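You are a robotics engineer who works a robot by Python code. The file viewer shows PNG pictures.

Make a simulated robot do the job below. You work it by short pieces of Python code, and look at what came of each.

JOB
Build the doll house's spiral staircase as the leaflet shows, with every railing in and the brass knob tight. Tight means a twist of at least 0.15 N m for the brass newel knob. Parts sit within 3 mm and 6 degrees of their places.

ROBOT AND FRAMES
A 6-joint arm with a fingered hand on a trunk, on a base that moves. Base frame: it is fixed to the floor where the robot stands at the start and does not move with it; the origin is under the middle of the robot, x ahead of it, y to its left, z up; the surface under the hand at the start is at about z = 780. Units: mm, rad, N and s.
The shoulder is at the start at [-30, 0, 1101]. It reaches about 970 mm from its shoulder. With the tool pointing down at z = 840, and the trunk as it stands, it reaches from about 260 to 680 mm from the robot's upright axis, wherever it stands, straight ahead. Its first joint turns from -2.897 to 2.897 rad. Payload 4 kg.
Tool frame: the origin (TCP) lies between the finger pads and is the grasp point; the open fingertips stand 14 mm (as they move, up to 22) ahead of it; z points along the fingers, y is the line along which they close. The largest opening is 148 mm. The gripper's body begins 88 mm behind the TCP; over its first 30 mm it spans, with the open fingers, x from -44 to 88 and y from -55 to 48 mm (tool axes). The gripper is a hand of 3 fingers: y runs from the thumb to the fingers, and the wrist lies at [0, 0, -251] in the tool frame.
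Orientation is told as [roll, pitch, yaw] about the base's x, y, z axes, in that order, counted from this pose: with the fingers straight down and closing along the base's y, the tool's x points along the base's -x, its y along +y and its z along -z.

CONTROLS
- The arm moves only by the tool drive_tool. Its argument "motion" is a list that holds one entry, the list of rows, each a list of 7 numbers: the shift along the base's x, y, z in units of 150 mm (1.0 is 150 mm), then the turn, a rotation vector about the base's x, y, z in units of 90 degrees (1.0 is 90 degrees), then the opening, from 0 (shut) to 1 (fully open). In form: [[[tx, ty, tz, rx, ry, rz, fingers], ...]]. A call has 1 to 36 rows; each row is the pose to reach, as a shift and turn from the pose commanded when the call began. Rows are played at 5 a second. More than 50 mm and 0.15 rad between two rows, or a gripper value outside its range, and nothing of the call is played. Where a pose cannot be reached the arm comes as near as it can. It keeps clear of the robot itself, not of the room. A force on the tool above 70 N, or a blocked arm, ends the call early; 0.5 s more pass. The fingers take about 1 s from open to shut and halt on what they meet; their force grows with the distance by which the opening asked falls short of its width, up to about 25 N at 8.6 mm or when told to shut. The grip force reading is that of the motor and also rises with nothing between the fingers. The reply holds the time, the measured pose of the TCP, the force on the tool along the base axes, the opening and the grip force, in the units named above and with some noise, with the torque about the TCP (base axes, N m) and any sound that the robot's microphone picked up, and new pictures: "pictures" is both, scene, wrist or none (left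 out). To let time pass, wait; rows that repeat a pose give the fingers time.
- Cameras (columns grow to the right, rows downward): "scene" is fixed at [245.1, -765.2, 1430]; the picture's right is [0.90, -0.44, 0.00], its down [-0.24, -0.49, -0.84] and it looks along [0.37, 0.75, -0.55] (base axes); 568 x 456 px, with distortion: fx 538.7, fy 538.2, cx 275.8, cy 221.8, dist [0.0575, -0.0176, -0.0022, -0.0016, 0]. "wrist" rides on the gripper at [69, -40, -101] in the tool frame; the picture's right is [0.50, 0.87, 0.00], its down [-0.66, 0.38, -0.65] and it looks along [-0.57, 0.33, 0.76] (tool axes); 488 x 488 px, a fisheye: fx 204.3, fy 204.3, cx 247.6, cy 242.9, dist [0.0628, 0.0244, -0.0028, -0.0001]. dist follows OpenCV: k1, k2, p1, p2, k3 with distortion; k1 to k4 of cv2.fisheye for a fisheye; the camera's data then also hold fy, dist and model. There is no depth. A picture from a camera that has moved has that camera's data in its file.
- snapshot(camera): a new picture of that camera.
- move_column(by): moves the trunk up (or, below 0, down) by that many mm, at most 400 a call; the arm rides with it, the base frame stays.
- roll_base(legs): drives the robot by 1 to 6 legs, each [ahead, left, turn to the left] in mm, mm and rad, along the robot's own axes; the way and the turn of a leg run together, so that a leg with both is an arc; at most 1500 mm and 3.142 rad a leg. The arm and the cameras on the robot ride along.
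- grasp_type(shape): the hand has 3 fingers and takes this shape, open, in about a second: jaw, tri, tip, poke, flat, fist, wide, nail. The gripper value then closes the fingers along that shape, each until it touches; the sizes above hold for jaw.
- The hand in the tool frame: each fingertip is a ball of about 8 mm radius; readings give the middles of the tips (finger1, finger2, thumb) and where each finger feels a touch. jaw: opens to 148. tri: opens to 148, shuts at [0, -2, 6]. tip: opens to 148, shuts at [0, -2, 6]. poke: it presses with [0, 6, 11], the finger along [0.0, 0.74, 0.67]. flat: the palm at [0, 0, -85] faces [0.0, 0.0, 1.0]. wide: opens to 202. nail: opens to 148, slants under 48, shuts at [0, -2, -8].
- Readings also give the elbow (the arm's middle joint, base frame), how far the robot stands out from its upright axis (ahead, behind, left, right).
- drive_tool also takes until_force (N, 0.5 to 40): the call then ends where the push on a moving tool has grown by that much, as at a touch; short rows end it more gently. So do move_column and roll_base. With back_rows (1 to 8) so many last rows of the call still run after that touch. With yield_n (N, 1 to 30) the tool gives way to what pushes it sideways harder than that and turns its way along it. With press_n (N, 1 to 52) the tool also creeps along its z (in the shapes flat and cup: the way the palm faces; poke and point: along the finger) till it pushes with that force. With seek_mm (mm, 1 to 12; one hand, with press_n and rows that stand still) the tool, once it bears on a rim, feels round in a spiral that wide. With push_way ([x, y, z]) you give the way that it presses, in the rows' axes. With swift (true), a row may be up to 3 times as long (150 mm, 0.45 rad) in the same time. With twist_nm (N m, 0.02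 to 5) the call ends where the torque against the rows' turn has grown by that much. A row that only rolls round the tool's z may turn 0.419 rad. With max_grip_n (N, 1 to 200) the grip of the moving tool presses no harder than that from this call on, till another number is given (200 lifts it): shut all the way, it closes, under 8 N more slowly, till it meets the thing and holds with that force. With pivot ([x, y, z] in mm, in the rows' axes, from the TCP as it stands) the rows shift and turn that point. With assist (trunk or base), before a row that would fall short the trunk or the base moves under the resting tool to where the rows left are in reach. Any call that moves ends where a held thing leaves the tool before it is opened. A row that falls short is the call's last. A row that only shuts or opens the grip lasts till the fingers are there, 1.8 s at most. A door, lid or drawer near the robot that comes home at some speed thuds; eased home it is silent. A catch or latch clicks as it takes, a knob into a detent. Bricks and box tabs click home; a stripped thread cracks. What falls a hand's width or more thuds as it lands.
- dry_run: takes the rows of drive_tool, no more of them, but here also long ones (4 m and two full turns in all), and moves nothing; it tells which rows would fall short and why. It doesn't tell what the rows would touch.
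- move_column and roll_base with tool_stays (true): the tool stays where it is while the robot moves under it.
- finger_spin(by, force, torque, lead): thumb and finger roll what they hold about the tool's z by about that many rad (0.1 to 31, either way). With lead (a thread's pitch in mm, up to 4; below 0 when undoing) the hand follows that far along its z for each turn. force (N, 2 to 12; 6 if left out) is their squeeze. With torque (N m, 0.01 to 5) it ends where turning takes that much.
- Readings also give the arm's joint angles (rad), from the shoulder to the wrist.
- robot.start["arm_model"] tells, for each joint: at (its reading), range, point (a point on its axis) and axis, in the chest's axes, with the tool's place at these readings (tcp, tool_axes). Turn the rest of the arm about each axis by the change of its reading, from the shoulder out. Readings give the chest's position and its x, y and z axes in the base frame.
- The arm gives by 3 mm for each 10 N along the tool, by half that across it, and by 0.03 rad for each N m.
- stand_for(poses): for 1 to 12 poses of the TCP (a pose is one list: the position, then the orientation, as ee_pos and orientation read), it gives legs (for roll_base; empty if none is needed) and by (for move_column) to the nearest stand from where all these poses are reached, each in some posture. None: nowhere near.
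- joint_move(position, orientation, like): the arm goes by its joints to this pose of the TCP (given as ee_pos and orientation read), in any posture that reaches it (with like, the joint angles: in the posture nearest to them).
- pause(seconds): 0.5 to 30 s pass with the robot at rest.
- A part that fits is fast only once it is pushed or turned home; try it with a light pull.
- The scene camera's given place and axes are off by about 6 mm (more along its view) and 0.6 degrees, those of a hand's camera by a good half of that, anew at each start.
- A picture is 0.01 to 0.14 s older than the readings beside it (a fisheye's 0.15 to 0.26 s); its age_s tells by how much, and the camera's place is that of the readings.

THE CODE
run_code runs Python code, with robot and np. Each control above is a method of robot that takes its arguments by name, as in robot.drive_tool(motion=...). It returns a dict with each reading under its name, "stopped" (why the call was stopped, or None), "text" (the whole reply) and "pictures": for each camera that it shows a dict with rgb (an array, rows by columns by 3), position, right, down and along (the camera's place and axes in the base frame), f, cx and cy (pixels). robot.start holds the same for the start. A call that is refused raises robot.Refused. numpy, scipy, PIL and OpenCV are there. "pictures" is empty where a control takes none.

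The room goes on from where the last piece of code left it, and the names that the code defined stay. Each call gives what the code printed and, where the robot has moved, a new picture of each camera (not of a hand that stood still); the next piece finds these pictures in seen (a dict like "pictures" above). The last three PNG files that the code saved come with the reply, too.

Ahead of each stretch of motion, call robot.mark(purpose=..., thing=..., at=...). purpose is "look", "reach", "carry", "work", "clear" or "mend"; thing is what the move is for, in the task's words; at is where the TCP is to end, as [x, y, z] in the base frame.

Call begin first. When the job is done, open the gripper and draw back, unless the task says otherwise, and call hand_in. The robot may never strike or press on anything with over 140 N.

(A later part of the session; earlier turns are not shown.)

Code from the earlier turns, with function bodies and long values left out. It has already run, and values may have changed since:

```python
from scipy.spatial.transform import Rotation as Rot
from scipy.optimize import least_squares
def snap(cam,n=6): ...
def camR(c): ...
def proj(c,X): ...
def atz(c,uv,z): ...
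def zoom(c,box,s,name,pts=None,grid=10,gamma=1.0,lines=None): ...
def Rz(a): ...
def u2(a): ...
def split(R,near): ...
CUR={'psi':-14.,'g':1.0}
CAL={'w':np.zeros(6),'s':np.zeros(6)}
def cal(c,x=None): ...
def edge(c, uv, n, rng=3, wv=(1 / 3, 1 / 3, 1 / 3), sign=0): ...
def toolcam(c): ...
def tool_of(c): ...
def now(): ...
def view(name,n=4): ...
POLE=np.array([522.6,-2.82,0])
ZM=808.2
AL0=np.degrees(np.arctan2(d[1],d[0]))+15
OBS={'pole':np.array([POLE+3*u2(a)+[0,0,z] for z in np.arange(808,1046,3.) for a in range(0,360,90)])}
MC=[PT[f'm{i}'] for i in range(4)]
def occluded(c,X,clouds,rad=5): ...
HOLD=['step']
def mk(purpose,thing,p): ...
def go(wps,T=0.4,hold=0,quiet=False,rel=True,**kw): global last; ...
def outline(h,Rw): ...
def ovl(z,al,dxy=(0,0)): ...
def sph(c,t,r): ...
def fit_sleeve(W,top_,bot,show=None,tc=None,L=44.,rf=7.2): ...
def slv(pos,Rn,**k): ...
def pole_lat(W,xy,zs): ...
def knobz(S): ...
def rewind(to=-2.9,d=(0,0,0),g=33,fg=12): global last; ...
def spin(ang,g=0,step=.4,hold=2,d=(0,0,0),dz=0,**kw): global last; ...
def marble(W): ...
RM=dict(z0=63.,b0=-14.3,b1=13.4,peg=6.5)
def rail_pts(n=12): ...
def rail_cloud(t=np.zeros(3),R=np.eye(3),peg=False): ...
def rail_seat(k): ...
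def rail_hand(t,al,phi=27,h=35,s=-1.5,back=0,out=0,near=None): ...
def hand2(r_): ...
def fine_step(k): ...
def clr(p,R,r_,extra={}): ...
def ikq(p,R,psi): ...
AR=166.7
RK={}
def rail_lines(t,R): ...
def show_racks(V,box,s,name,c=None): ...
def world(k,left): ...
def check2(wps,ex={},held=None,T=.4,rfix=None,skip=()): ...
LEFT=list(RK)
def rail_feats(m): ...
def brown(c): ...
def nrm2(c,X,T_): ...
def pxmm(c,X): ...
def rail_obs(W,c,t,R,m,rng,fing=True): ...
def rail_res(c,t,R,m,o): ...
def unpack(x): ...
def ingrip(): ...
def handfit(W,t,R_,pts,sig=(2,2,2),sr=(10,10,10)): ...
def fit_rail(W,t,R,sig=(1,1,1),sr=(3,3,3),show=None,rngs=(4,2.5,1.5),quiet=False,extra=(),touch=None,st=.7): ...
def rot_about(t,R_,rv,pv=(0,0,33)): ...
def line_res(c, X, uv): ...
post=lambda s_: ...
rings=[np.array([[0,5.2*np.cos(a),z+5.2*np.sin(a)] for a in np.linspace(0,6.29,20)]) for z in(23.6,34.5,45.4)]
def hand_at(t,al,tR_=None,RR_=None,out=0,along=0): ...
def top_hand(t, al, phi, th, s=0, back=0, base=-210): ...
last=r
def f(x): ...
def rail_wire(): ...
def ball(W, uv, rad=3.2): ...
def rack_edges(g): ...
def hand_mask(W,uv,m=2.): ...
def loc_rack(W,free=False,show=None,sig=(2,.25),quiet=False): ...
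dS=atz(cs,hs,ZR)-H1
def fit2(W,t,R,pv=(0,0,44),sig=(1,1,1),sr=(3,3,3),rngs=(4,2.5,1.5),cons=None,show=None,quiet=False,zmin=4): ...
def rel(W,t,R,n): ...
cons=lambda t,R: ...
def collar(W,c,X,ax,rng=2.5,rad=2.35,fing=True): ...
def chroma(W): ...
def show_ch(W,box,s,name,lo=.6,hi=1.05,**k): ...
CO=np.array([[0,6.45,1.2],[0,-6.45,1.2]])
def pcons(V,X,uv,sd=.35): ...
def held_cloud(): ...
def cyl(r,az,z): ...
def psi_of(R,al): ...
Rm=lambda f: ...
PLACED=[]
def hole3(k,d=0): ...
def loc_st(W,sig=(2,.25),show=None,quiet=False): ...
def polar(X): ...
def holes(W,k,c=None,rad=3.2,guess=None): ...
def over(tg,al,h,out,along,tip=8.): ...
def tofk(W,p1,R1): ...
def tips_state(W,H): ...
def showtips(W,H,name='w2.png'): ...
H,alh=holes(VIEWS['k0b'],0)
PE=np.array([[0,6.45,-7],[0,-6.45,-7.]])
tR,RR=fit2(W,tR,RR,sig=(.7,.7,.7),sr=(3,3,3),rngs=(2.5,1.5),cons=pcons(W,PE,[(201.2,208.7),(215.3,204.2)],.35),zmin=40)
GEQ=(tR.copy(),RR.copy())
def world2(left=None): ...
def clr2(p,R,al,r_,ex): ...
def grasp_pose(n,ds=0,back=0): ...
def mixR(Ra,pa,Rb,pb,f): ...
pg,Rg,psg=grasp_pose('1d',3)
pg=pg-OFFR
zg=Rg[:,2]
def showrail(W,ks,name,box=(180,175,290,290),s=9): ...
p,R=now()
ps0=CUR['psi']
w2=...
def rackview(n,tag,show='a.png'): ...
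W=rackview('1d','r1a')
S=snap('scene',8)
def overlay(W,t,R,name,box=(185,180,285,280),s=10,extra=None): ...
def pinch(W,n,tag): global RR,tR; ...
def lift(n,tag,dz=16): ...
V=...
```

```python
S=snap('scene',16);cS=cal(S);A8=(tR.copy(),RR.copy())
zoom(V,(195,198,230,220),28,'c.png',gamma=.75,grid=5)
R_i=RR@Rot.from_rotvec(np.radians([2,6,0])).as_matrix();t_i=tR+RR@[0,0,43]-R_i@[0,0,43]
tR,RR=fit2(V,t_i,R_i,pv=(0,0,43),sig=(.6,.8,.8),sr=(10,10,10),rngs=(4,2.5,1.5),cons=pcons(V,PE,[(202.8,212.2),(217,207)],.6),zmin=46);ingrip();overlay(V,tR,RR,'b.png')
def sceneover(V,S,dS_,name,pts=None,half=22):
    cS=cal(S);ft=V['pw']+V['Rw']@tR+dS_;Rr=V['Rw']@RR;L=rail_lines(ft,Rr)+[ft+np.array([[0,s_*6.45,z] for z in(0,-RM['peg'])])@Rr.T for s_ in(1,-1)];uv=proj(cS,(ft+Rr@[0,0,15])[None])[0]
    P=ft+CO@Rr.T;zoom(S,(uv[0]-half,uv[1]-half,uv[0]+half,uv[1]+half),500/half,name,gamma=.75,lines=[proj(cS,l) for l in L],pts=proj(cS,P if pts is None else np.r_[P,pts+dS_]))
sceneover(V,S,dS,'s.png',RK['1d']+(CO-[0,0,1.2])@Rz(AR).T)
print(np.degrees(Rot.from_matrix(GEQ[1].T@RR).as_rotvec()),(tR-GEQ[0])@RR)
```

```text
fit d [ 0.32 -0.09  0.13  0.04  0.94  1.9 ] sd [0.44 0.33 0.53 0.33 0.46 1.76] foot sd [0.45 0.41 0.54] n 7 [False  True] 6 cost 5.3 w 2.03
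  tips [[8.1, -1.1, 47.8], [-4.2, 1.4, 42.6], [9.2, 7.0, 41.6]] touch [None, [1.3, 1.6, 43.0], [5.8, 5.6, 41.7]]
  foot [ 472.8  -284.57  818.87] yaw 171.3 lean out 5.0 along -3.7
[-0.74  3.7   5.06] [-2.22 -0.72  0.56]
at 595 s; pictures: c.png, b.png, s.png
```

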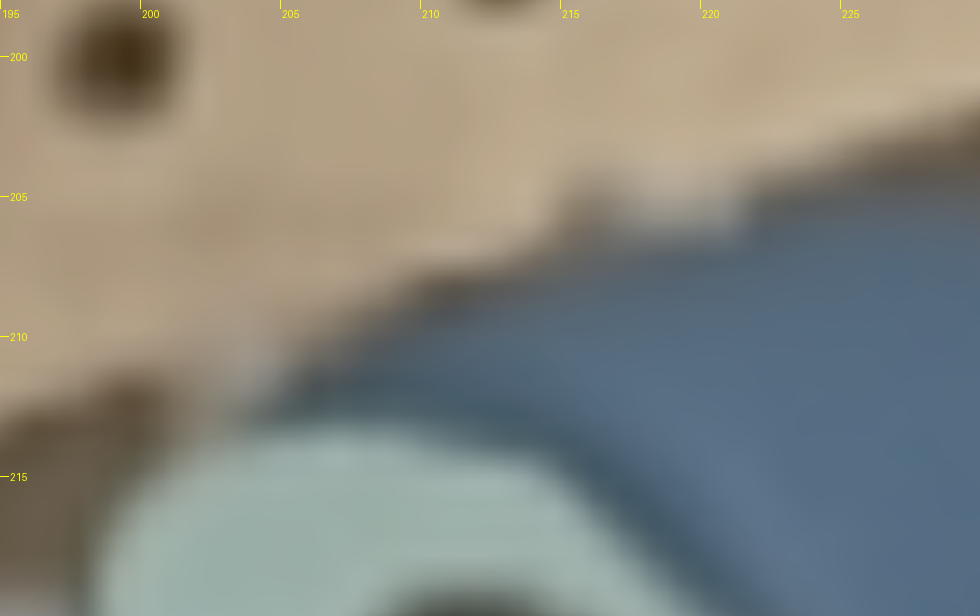

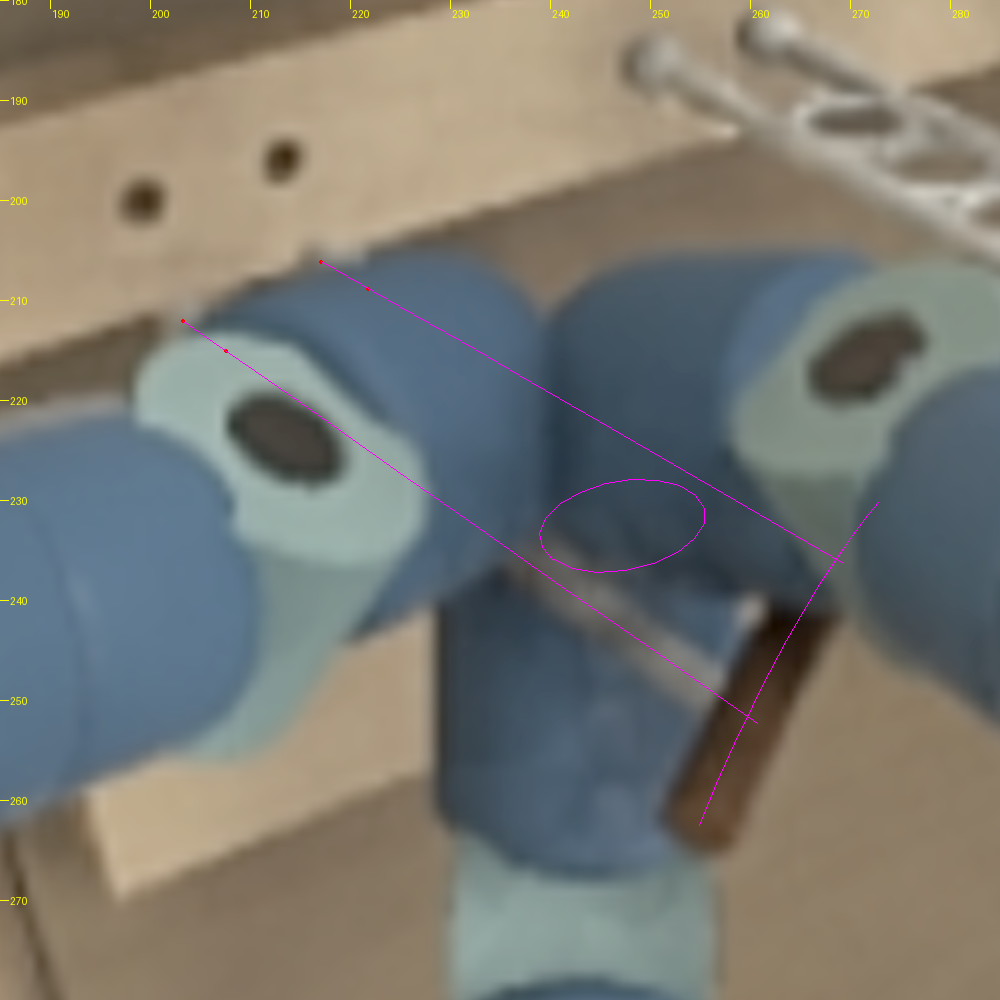

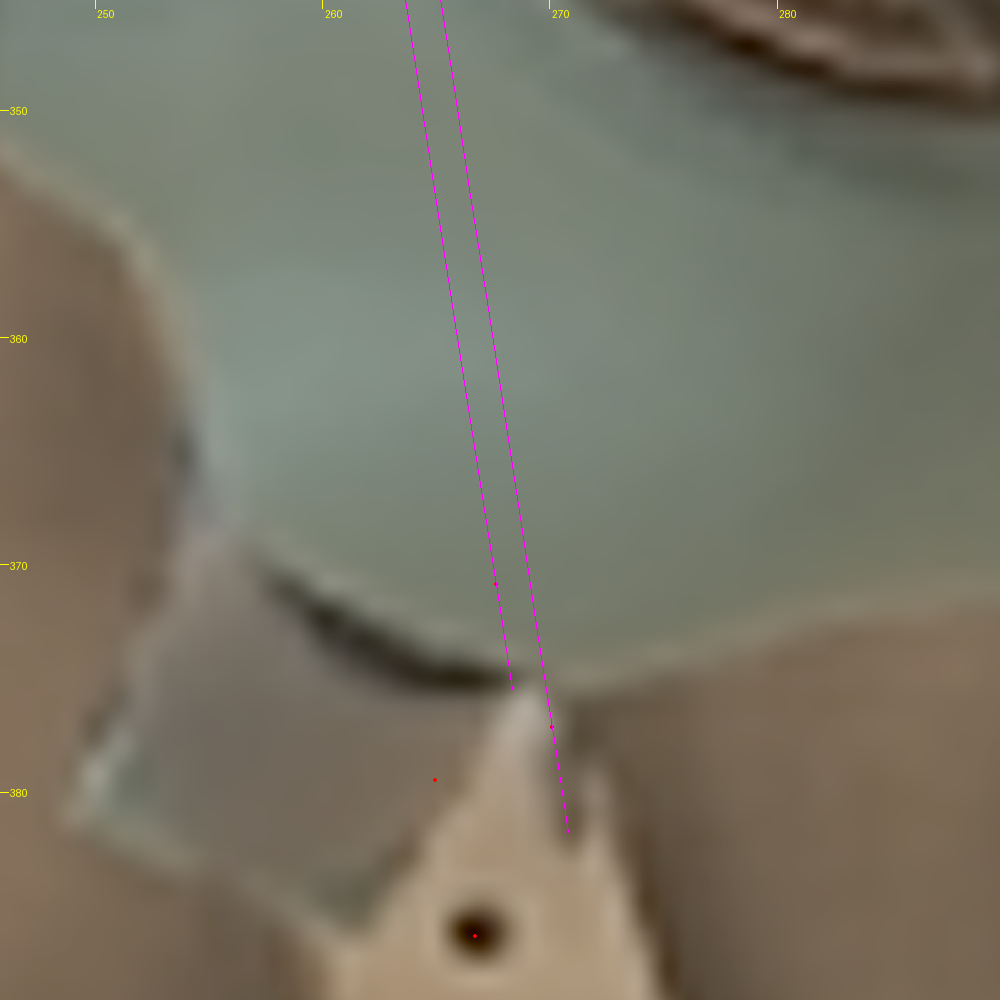

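```python
RM['peg']=9.4;PE=np.array([[0,6.45,-8.],[0,-6.45,-8.]]);TIP=9.2
tR,RR=fit2(V,tR,RR,pv=(0,0,43),sig=(.5,.5,.5),sr=(10,10,10),rngs=(2.5,1.5),cons=pcons(V,PE,[(202.6,211.8),(216.7,206.3)],.5),zmin=46)
def tips_state(W,H):
    T=W['pw']+(tR+np.array([[0,6.45,-TIP],[0,-6.45,-TIP]])@RR.T)@W['Rw'].T;d=H[0]-H[1];al=np.degrees(np.arctan2(d[1],d[0]))-90;Rr=Rz(al).T@W['Rw']@RR
    print('  tips-holes (out,along,up)',np.round((T-H)@Rz(al),2).tolist(),'lean out %.1f along %.1f'%(np.degrees(Rr[0,2]),np.degrees(Rr[1,2])));return (T-H)@Rz(al)
OFFS=np.array([.7,1.1,.3])
k=1;ex=world2()
def nominal(k): return hole3(k,-.15*min(k,6)).mean(0)+.4*u2(AL0+30*k-2.5),AL0+30*k-2.5-.15*min(k,6)
tg,al=nominal(k)
for out in(2,4,6):
    p1,R1=over(tg,al,-TIP,out,-2,TIP);print(out,clr2(p1+[0,0,1],R1,al,8,ex),clr2(p1+[0,0,1],R1,al,20,ex),psi_of(R1,al))
def carry_wps(k,out=5,along=-2,h=6):
    tg,al=nominal(k);p1,R1=over(tg,al,h,out,along,TIP);p1=p1-OFFS;ps1=psi_of(R1,al);p,R=now();ps0=CUR['psi'];er,et=u2(al),u2(al+90)
    return p,R,ps0,p1,R1,ps1,er,et
p,R,ps0,p1,R1,ps1,er,et=carry_wps(k)
wps=[dict(p=p+[0,0,62],v=160),dict(p=[425,-170,965],v=235,**mixR(R,ps0,R1,ps1,.4)),dict(p=p1+48*er+25*et+[0,0,45],v=235,**mixR(R,ps0,R1,ps1,1)),dict(p=p1+9*er+[0,0,20],v=140),dict(p=p1+[0,0,7],v=60),dict(p=p1,v=40)]
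check2(wps,ex,held=held_cloud(),rfix=8)
```

```text
fit d [ 0.1   0.01  0.11 -0.14  0.08  0.38] sd [0.31 0.22 0.37 0.27 0.36 1.61] foot sd [0.35 0.31 0.37] n 7 [False  True] 6 cost 4.4 w 2.03
2 {'s4': (8.9, 27), 's5': (8.7, 30), 'R0': (2.7, 1)} {'s3': (8.3, 23), 's4': (3.7, 26), 's5': (4.7, 30), 'R0': (5.7, 1)} -68.11022181380883
4 {'R0': (4.1, 1)} {'s4': (6.4, 26), 's5': (7.9, 30), 'R0': (7.8, 1)} -67.49652128862355
6 {'R0': (5.7, 1)} {} -66.88319523565131
rows 16 {'Rk1c': (9.9, 2.6, 203), 's2': (2.8, 14.4, 178), 'R0': (6.8, 15.0, 219), 's1': (1.9, 15.0, 203)} J5 0.46..1.04 J6min 0.77 J7 -1.93..-1.81 J4min 1.12 err 0.0 maxdq 0.21
at 595 s; pictures: none, as the robot has not moved
```

```python
for w in wps[3:]: w['p']=w['p']-1.5*et
mk('carry','railing',p1-[0,0,15])
r=go(wps,hold=3)
def stairview(k,tag,n=10,find=True):
    global H,alh
    W=view(tag,n);loc_st(W)
    if find: H,alh=holes(W,k)
    tips_state(W,H);overlay(W,tR,RR,'b.png',extra=proj(W['cw'],H));zoom(W,(190,190,235,220),22,'c.png',gamma=.7,grid=5);return W
W=stairview(1,'k1a')
```

```text
t:598.6 | force:[-0.9, 0.0, 0.4] | torque:[-0.02, 0.03, -0.01] | grip_width:2.9 | gripper_force:7.8 | fingertips:[[5.1, 2.4, 3.6], [-6.5, 3.6, 4.6], [-0.4, -8.2, 5.6]] | joint angles:[0.302, 0.339, 0.0, 2.231, 1.044, 0.752, -1.841] {'mean force': [-0.17, -0.14, 0.14], 'touch': [None, [-2.6, 1.4, 6.4], [-0.7, -3.8, 4.7]], "joints allow a turn about the tool's z of": [4.712, -1.047]}
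  at [465.16  29.27 906.41] psi -67.4 miss [-0.02  0.73 -0.13] fk-cmd [ 0.23  0.37 -0.07] rows 19
  stair fix: tcp [465.86  30.57 907.09] minus fk [0.69 1.3  0.68] rot [-0.07  0.05  0.06] n [ 0  0 18 36] rms 0.37 sd [0.93 1.2  1.81]
  holes 1 [[56.5, 3.61], [57.05, -9.32]] sep 12.80 al 151.0
  tips-holes (out,along,up) [[0.85, -1.44, 6.53], [0.26, -1.51, 5.95]] lean out 5.0 along -2.8
at 599 s; pictures: scene, wrist, b.png, c.png
```

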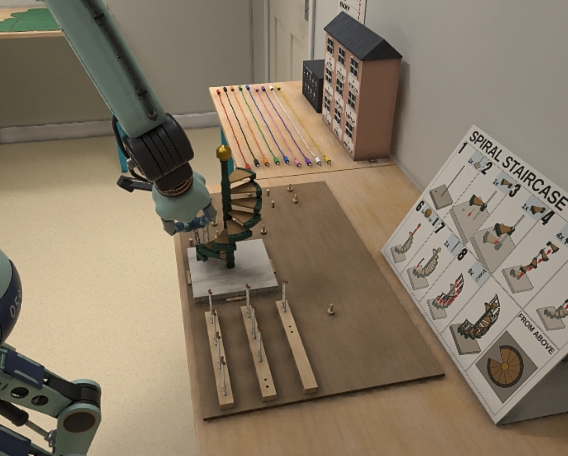

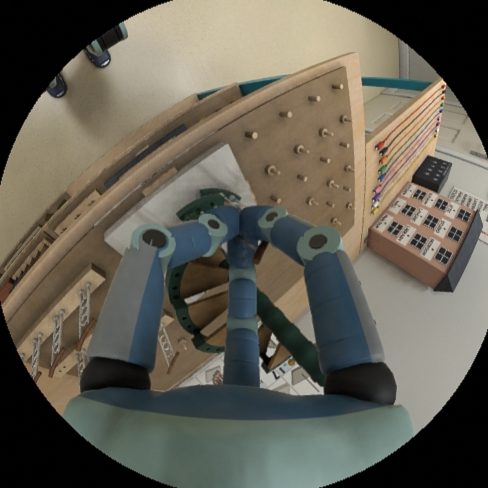

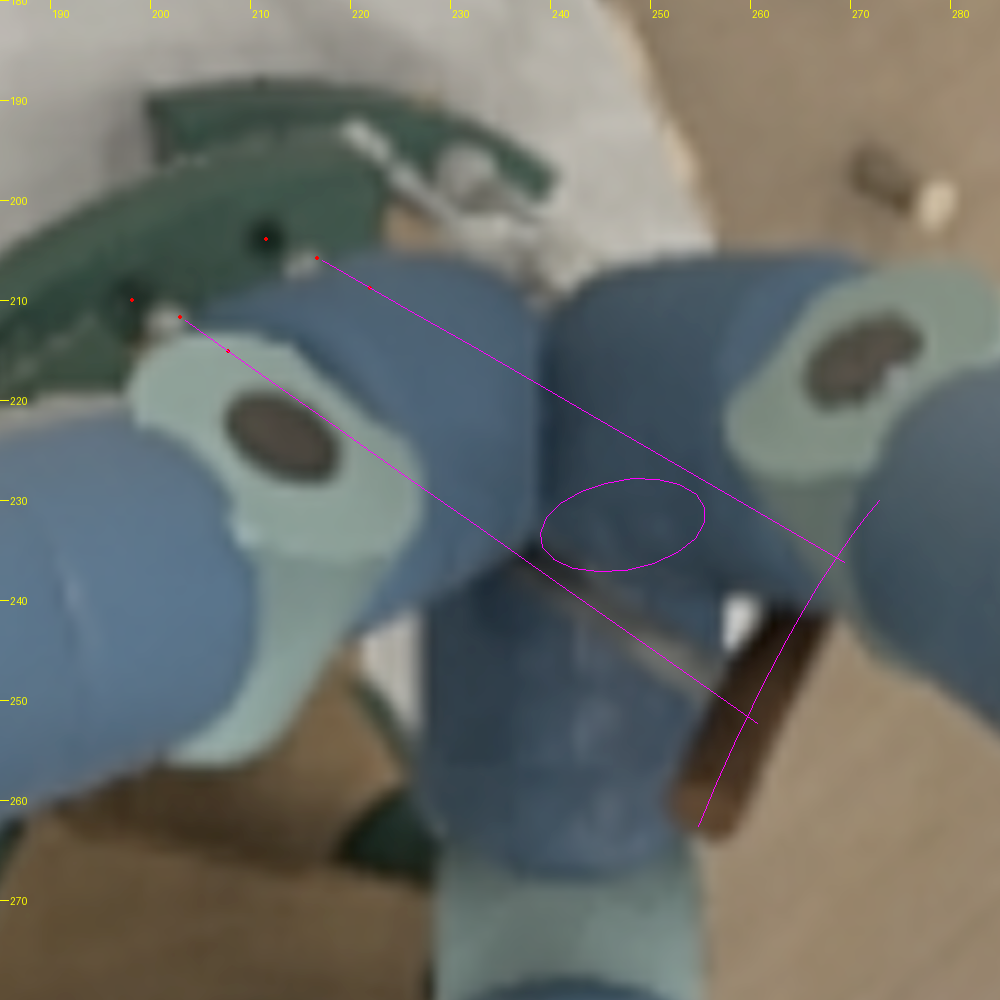

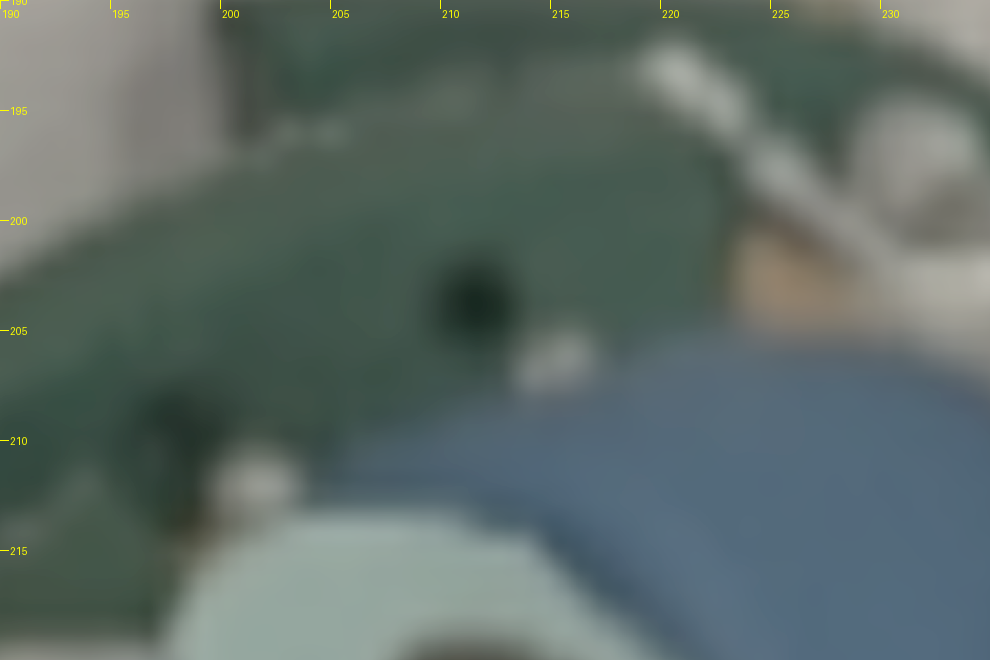

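```python
def refit(W,uv,sd=.35,sig=.5):
    global tR,RR
    tR,RR=fit2(W,tR,RR,pv=(0,0,43),sig=(sig,sig,sig),sr=(5,5,5),rngs=(2.5,1.5),cons=pcons(W,PE,uv,sd),zmin=46)
def sethole(W,k,uv,wn=.5):
    global H,alh
    H=np.array([np.ravel(atz(W['cw'],np.array(q,float),ZM+18*(k+1))) for q in uv]);m=H.mean(0);d=H[0]-H[1];a=np.degrees(np.arctan2(d[1],d[0]))-90;a0=polar(m)[1];a0+=360*np.round((AL0+30*k-a0)/360);a=(a-a0+180)%360-180
    alh=a0+(1-wn)*a;print('  holes',[np.round(polar(h)-[0,(AL0+30*k)%360],2).tolist() for h in H],'sep %.2f'%np.linalg.norm(d),'yaw off %.1f'%a);H=m+(CO-[0,0,1.2])@Rz(alh).T
def hover(W,k,tag,h=2,out=4.5,along=-2):
    p1,R1=tofk(W,*over(H.mean(0),alh,h,out,along,TIP));p,R=now();print('  move',(p1-p)@Rz(alh),np.degrees(Rot.from_matrix(R1@R.T).as_rotvec())@Rz(alh))
    mk('carry','railing',p1-[0,0,11]);go([dict(p=p1,R=R1,psi=CUR['psi'],v=15,w=.15)],hold=2,quiet=True)
    W=view(tag,10);loc_st(W);return W
refit(W,[(201.6,212.3),(215.2,207.0)]);sethole(W,1,[(198.2,209.3),(211.6,203.8)]);tips_state(W,H)
W=hover(W,1,'k1b');tips_state(W,H);overlay(W,tR,RR,'c.png',box=(190,190,235,220),s=22,extra=proj(W['cw'],H))
```

```text
fit d [-0.06  0.27 -0.21  1.23  0.33 -3.42] sd [0.32 0.22 0.38 0.19 0.27 1.24] foot sd [0.26 0.25 0.37] n 7 [False  True] 2 cost 1.4 w 2.04
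  holes [[57.09, 3.41], [57.13, -9.34]] sep 12.68 yaw off 0.2
  tips-holes (out,along,up) [[0.34, 0.0, 6.53], [-0.48, 0.05, 5.75]] lean out 5.4 along -3.8
  move [-1.13  1.98 -4.04] [-1.51 -1.07  3.47]
  at [466.09  26.17 902.94] psi -64.2 miss [ 1.   -0.82  0.57] fk-cmd [ 1.18 -0.52  0.52] rows 7
  stair fix: tcp [465.39  27.2  904.64] minus fk [-0.7   1.03  1.7 ] rot [-0.03  0.01 -0.05] n [ 1  0 16 36] rms 0.18 sd [0.87 0.84 0.63]
  tips-holes (out,along,up) [[-0.21, 1.16, 3.82], [-0.24, 1.17, 3.36]] lean out 4.5 along -2.0
at 600 s; pictures: scene, wrist, c.png
```

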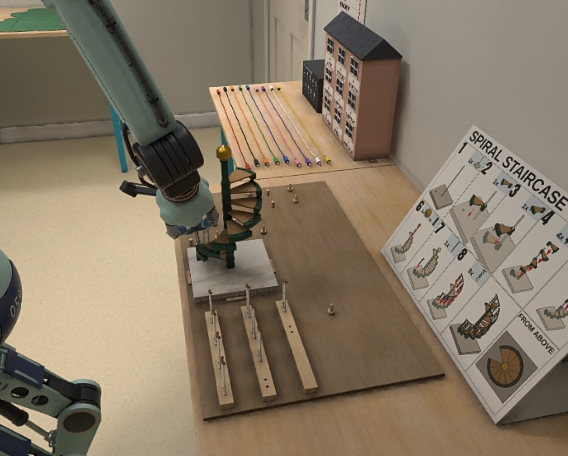

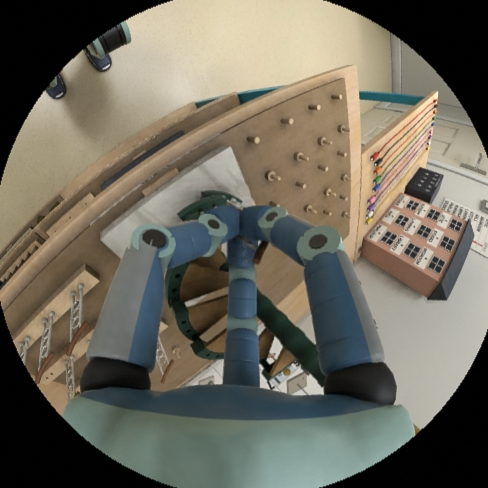

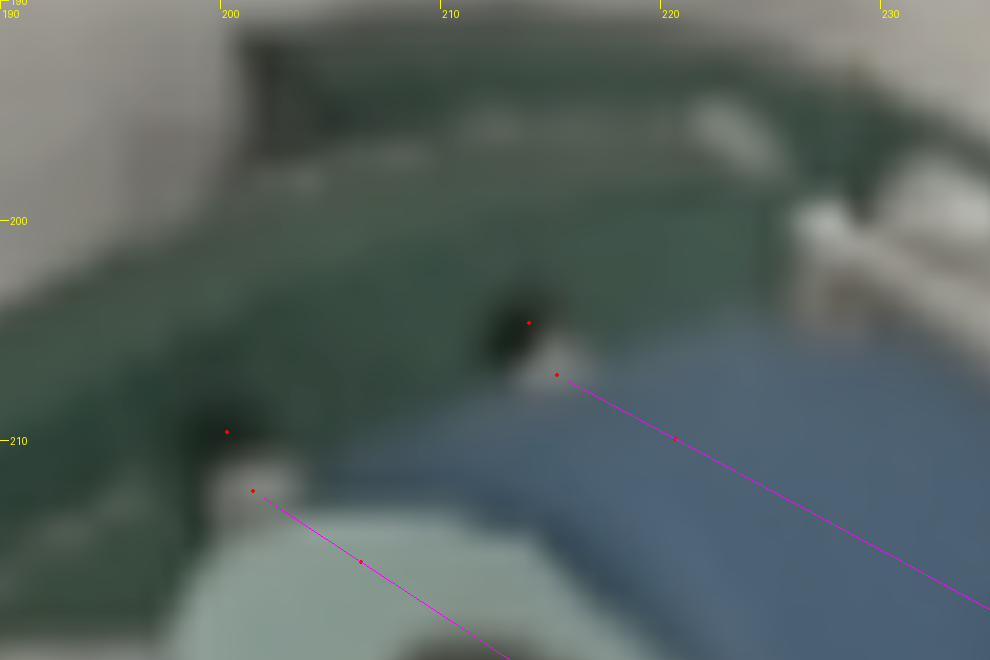

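```python
def loc_st(W,sig=(2,.25),show=None,quiet=False,dz=.9):
    x=np.zeros(6);p,R=tool_of(W);S_=hand2(9);hs_=[p+S_[:54,:3]@R.T];cl=[v for k,v in OBS.items() if k[0]=='s']+[rail_cloud(rail_seat(j)[0],Rz(rail_seat(j)[1])) for j in PLACED]
    E_=[];Tn=[]
    for i in range(4):
        a,b=MC[i],MC[(i+1)%4]
        for t in np.linspace(.03,.97,36): E_.append(a+(b-a)*t);Tn.append((b-a)/np.linalg.norm(b-a))
    E_=np.array(E_);Tn=np.array(Tn);c=c0=cal(W);okE=~occluded(c,E_,cl,6)&~occluded(c,E_,hs_,14)
    for rng in(4,2,1.3):
        c=cal(W,CAL['w']+x);uv,n=nrm2(c,E_,Tn);n*=np.sign(((uv-proj(c,E_+.01*(POLE+[0,0,ZM]-E_)))*n).sum(1))[:,None]
        o,s_=edge(W,uv,n,rng,(0,0,1),-1);q=uv+o[:,None]*n;ok=okE&(s_>14)&~hand_mask(W,q)
        def f(x):
            c=cal(W,CAL['w']+x);return np.r_[((proj(c,E_)-q)*n).sum(1)*ok/.45,x/np.repeat(sig,3),(c['position'][2]-c0['position'][2]-dz)/.5]
        s=least_squares(f,x,loss='soft_l1');x=s.x
    c1=cal(W,CAL['w']+x);Q=camR(c1).T@camR(c0);pw=c1['position']+Q@(p-c0['position']);Rw=Q@R;C=np.linalg.inv(s.jac.T@s.jac)
    if not quiet: print('  stair fix: tcp',pw,'minus fk',pw-p,'rot',x[3:6],'n',ok.reshape(4,-1).sum(1),'rms %.2f'%(.45*np.sqrt((s.fun[:len(ok)][ok]**2).mean())))
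    if show: zoom(W,(60,90,360,390),3.4,show,pts=np.r_[proj(c1,E_)[ok],proj(c1,np.concatenate([hole3(k) for k in range(10)]))],gamma=.7,grid=50)
    W['pw'],W['Rw'],W['cw']=pw,Rw,c1;return pw,Rw,c1
loc_st(W);sethole(W,1,[(200.1,209.9),(213.7,205.0)]);e=tips_state(W,H).mean(0)
def enter(W,tag,depth=5):
    e=tips_state(W,H).mean(0);p,R=now();d=-(Rz(alh)@[e[0],e[1],0])
    mk('work','railing',p+d-[0,0,e[2]+TIP])
    r=go([dict(p=p+d-[0,0,max(0,e[2]-1.8)],v=8),dict(p=p+d-[0,0,e[2]+depth],v=9)],hold=2,until_force=2)
    W=view(tag,10);loc_st(W);tips_state(W,H);overlay(W,tR,RR,'b.png',extra=proj(W['cw'],H));return W
W=enter(W,'k1c')
```

```text
stair fix: tcp [465.43  27.28 904.23] minus fk [-0.66  1.11  1.29] rot [ 0.01 -0.06 -0.05] n [ 1  0 16 36] rms 0.19
  holes [[57.1, 3.73], [57.04, -9.08]] sep 12.73 yaw off -0.3
  tips-holes (out,along,up) [[-0.21, 0.73, 3.41], [-0.26, 0.74, 2.97]] lean out 4.5 along -2.0
  tips-holes (out,along,up) [[-0.21, 0.73, 3.41], [-0.26, 0.74, 2.97]] lean out 4.5 along -2.0
t:601.8 | stopped:stopped in row 6: the force on the tool changed by as much as was asked; the commanded pose now lies on the row's line, as far along as the tool got | force:[0.9, -0.6, 0.2] | torque:[0.03, 0.02, 0.04] | grip_width:2.1 | gripper_force:7.9 | fingertips:[[4.2, 0.7, 4.3], [-6.9, 2.4, 5.1], [0.5, -7.9, 4.8]] | joint angles:[0.318, 0.391, 0.0, 2.183, 1.004, 0.806, -1.868] {'touch': [None, [-3.9, 0.2, 6.6], [-1.0, -3.6, 5.0]], "joints allow a turn about the tool's z of": [4.887, -1.047], 'stopped in row 6': "the force on the tool changed by as much as was asked; the commanded pose now lies on the row's line, as far along as the tool got"}
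  at [466.03  26.02 898.39] psi -64.2 miss [-0.24 -0.9   3.63] fk-cmd [0. 0. 0.] rows 9
  stair fix: tcp [465.3   27.53 899.66] minus fk [-0.73  1.51  1.27] rot [-0.06 -0.08  0.07] n [ 1  0 16 36] rms 0.22
  tips-holes (out,along,up) [[0.01, 0.62, -1.15], [-0.03, 0.62, -1.61]] lean out 4.6 along -2.0
at 602 s; pictures: scene, wrist, b.png
```

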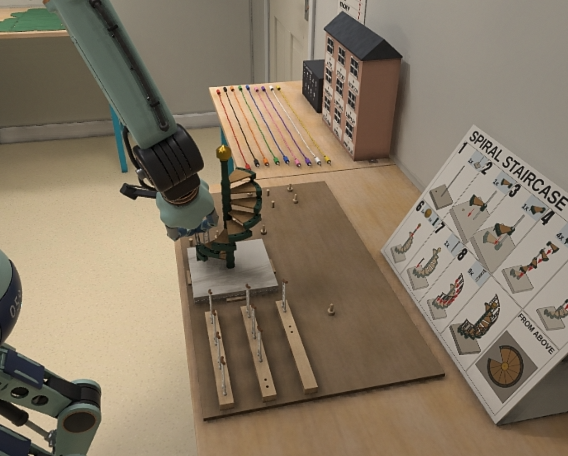

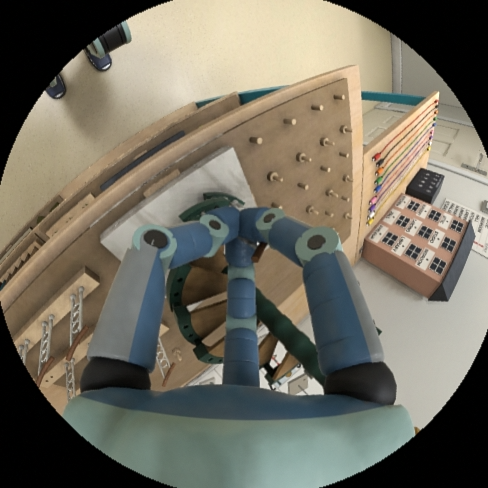

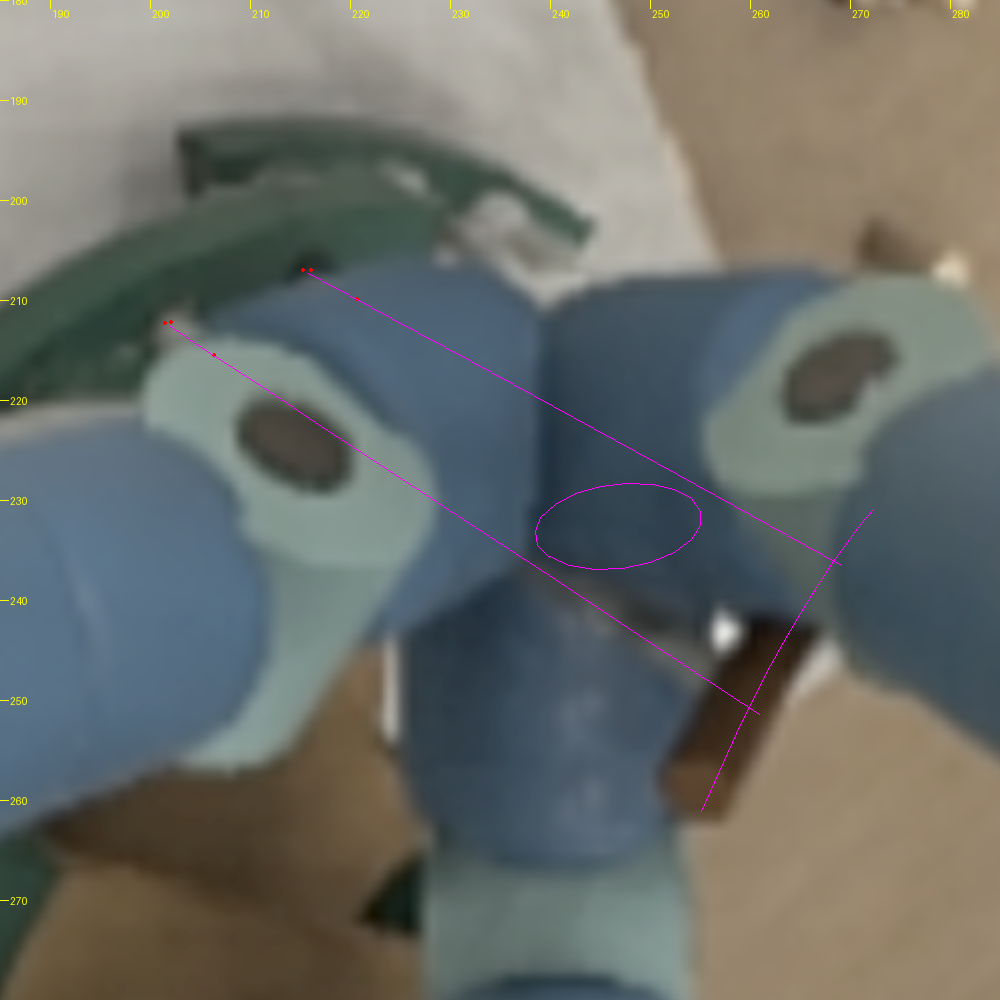

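```python
W=view('k1d',16);loc_st(W);S=snap('scene',16)
zoom(W,(190,195,235,225),22,'c.png',gamma=.65,grid=5)
zoom(W,(225,222,280,272),18,'b.png',gamma=.6,grid=5)
zoom(S,(180,205,230,270),15,'s.png',gamma=.65)
r=robot.snapshot(camera='wrist');print(r.get('text'))
```

```text
stair fix: tcp [465.3   27.53 899.66] minus fk [-0.73  1.51  1.27] rot [-0.06 -0.08  0.07] n [ 1  0 16 36] rms 0.22
taken
at 602 s; pictures: c.png, b.png, s.png
```

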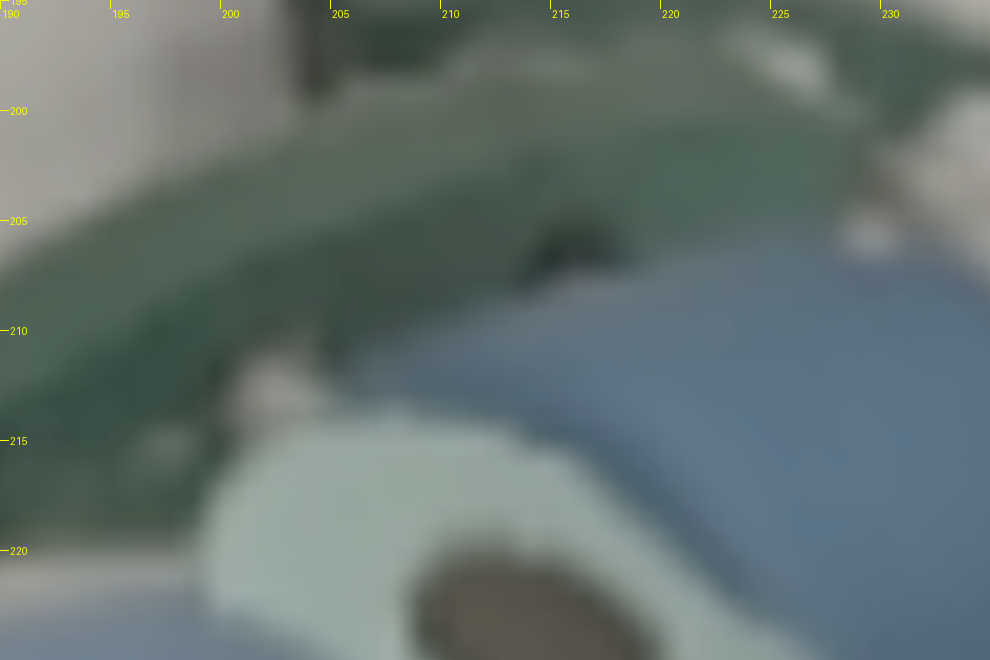

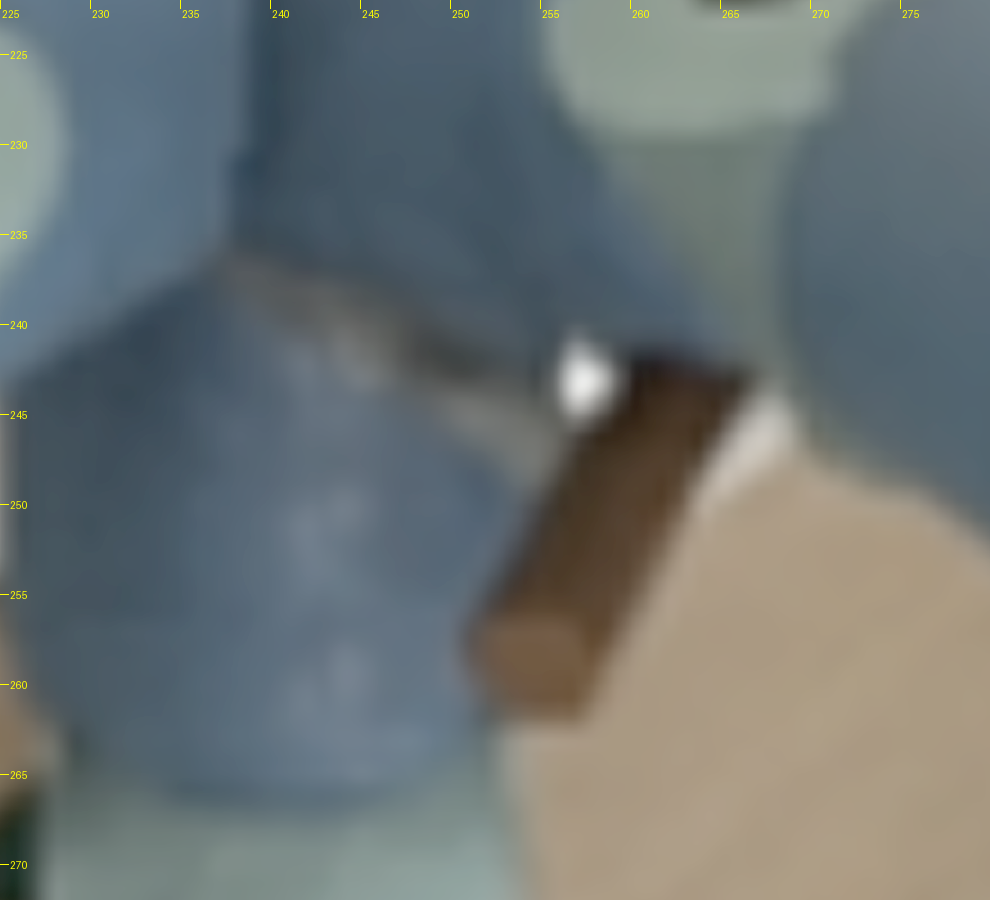

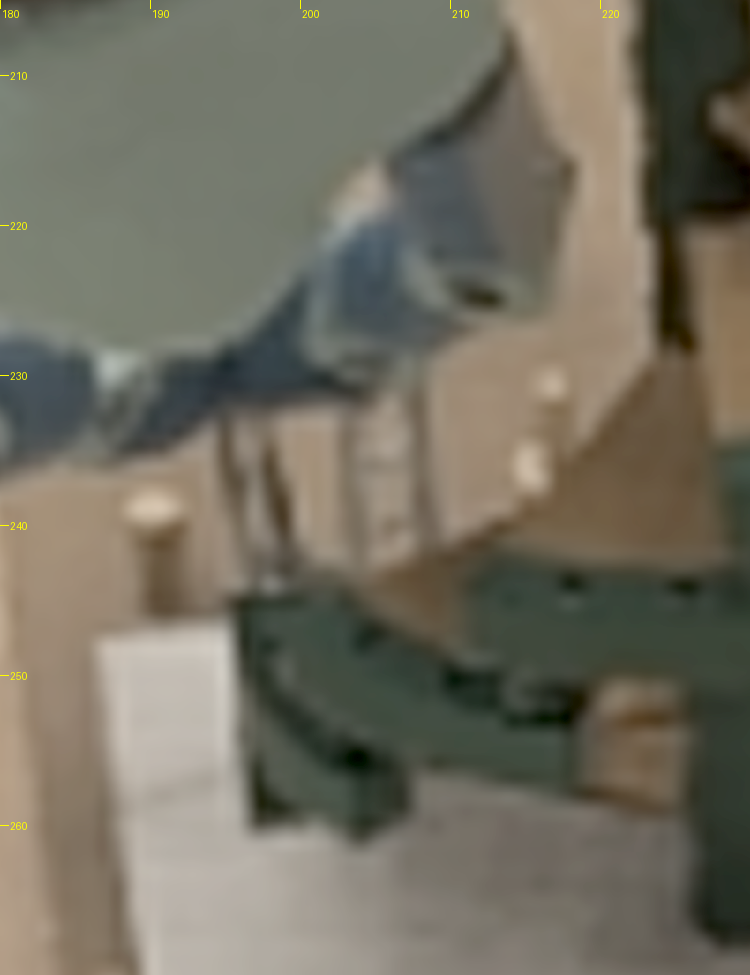

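```python
def zc(W,i,z,sd=.4): return lambda t,R:[((W['pw']+W['Rw']@(t+R@np.array([0,(6.45,-6.45)[i],-TIP])))[2]-z)/sd]
pc=pcons(W,PE,[(202.5,212.8),(216.8,209.4)],.4);z_=zc(W,1,ZM+36)
b=fit2(W,tR,RR,pv=(0,0,43),sig=(1.2,1.2,1.2),sr=(8,8,8),rngs=(3,2,1.5),cons=lambda t,R:np.r_[pc(t,R),z_(t,R)],zmin=46,show='f1.png')
told=(tR,RR);tR,RR=b;sethole(W,1,[(202.5,212.2),(216.2,207.1)],wn=1);tips_state(W,H);ingrip()
for out in(3,5,6.5):
    p1,R1=over(H.mean(0),alh,-TIP,out,-2,TIP);print(out,clr2(p1,R1,alh,8,ex),clr2(p1,R1,alh,20,ex),psi_of(R1,alh),np.degrees(np.linalg.norm(split(R1,0)[1])))
```

```text
fit d [ 0.59  0.65  1.18 -1.2   1.76 -3.96] sd [0.37 0.25 0.38 0.21 0.34 1.43] foot sd [0.35 0.29 0.4 ] n 7 [False  True] 1 cost 4.3 w 1.99
  holes [[56.93, 3.53], [57.0, -9.21]] sep 12.64 yaw off 0.3
  tips-holes (out,along,up) [[-0.42, 0.34, -0.05], [-1.31, 0.37, -0.15]] lean out 6.4 along -0.9
  tips [[6.3, 0.2, 45.7], [-3.5, 2.5, 40.7], [8.1, 7.6, 40.3]] touch [None, [0.4, 2.2, 40.0], [4.6, 4.8, 41.1]]
  foot [474.77  25.08 851.97] yaw 144.5 lean out 6.4 along -0.5
3 {'s4': (5.8, 28), 's5': (2.3, 30), 'sleeve': (6.9, 29), 'R0': (3.2, 1)} {'s3': (6.9, 24), 's4': (1.3, 27), 's5': (-2.0, 30), 'sleeve': (3.9, 28), 'R0': (6.7, 1)} -61.47307025933912 34.35089603857645
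5 {'s4': (8.3, 28), 's5': (5.5, 30), 'sleeve': (8.4, 30), 'R0': (4.7, 1)} {'s3': (8.6, 24), 's4': (4.0, 27), 's5': (1.2, 30), 'sleeve': (5.5, 28), 'R0': (8.9, 1)} -60.878423039895395 33.86188071908337
6.5 {'s5': (7.9, 30), 'R0': (6.0, 1)} {'s4': (6.0, 27), 's5': (3.6, 30), 'sleeve': (6.8, 29)} -60.433367584431615 33.55984623975332
at 602 s; pictures: f1.png
```

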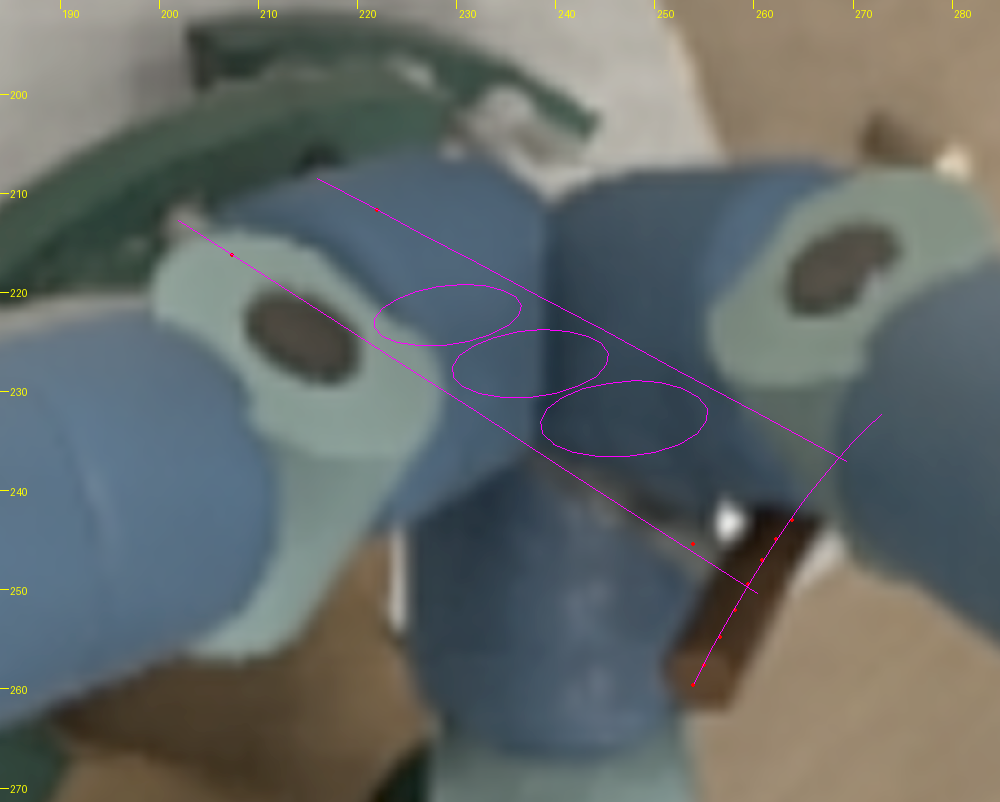

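```python
alh0=alh;alh+=1;p1,R1=tofk(W,*over(H.mean(0)+.15*u2(alh),alh,.4,6,-1,TIP));alh=alh0;p,R=now();print((p1-p)@Rz(alh))
mk('mend','railing',p1);go([dict(p=p1,R=R1,psi=CUR['psi'],v=8,w=.12)],hold=2)
W=view('k1e',14);loc_st(W);tips_state(W,H);overlay(W,tR,RR,'b.png',extra=proj(W['cw'],H));zoom(W,(190,195,235,225),22,'c.png',gamma=.65,grid=5,pts=proj(W['cw'],H))
```

```text
[ 0.27 -0.15  0.6 ]
t:603.8 | force:[0.1, 0.0, 0.6] | torque:[0.01, -0.01, 0.01] | grip_width:1.8 | gripper_force:8.3 | fingertips:[[4.2, 0.7, 4.3], [-5.7, 2.9, 4.7], [-0.1, -7.5, 5.3]] | joint angles:[0.311, 0.41, 0.0, 2.14, 0.927, 0.848, -1.857] {'mean force': [0.14, 0.31, 0.17], 'touch': [None, [-4.1, -0.2, 7.2], [-0.9, -4.6, 5.3]], "joints allow a turn about the tool's z of": [4.712, -1.047]}
  at [465.54  27.07 898.36] psi -59.7 miss [-0.34  0.78 -0.63] fk-cmd [-0.34  0.78 -0.63] rows 9
  stair fix: tcp [465.06  27.94 900.13] minus fk [-0.48  0.86  1.78] rot [-0.06 -0.07  0.05] n [ 2  1 14 36] rms 0.18
  tips-holes (out,along,up) [[0.39, -0.51, 0.34], [0.55, -0.51, 0.22]] lean out 5.8 along -0.4
at 604 s; pictures: scene, wrist, b.png, c.png
```

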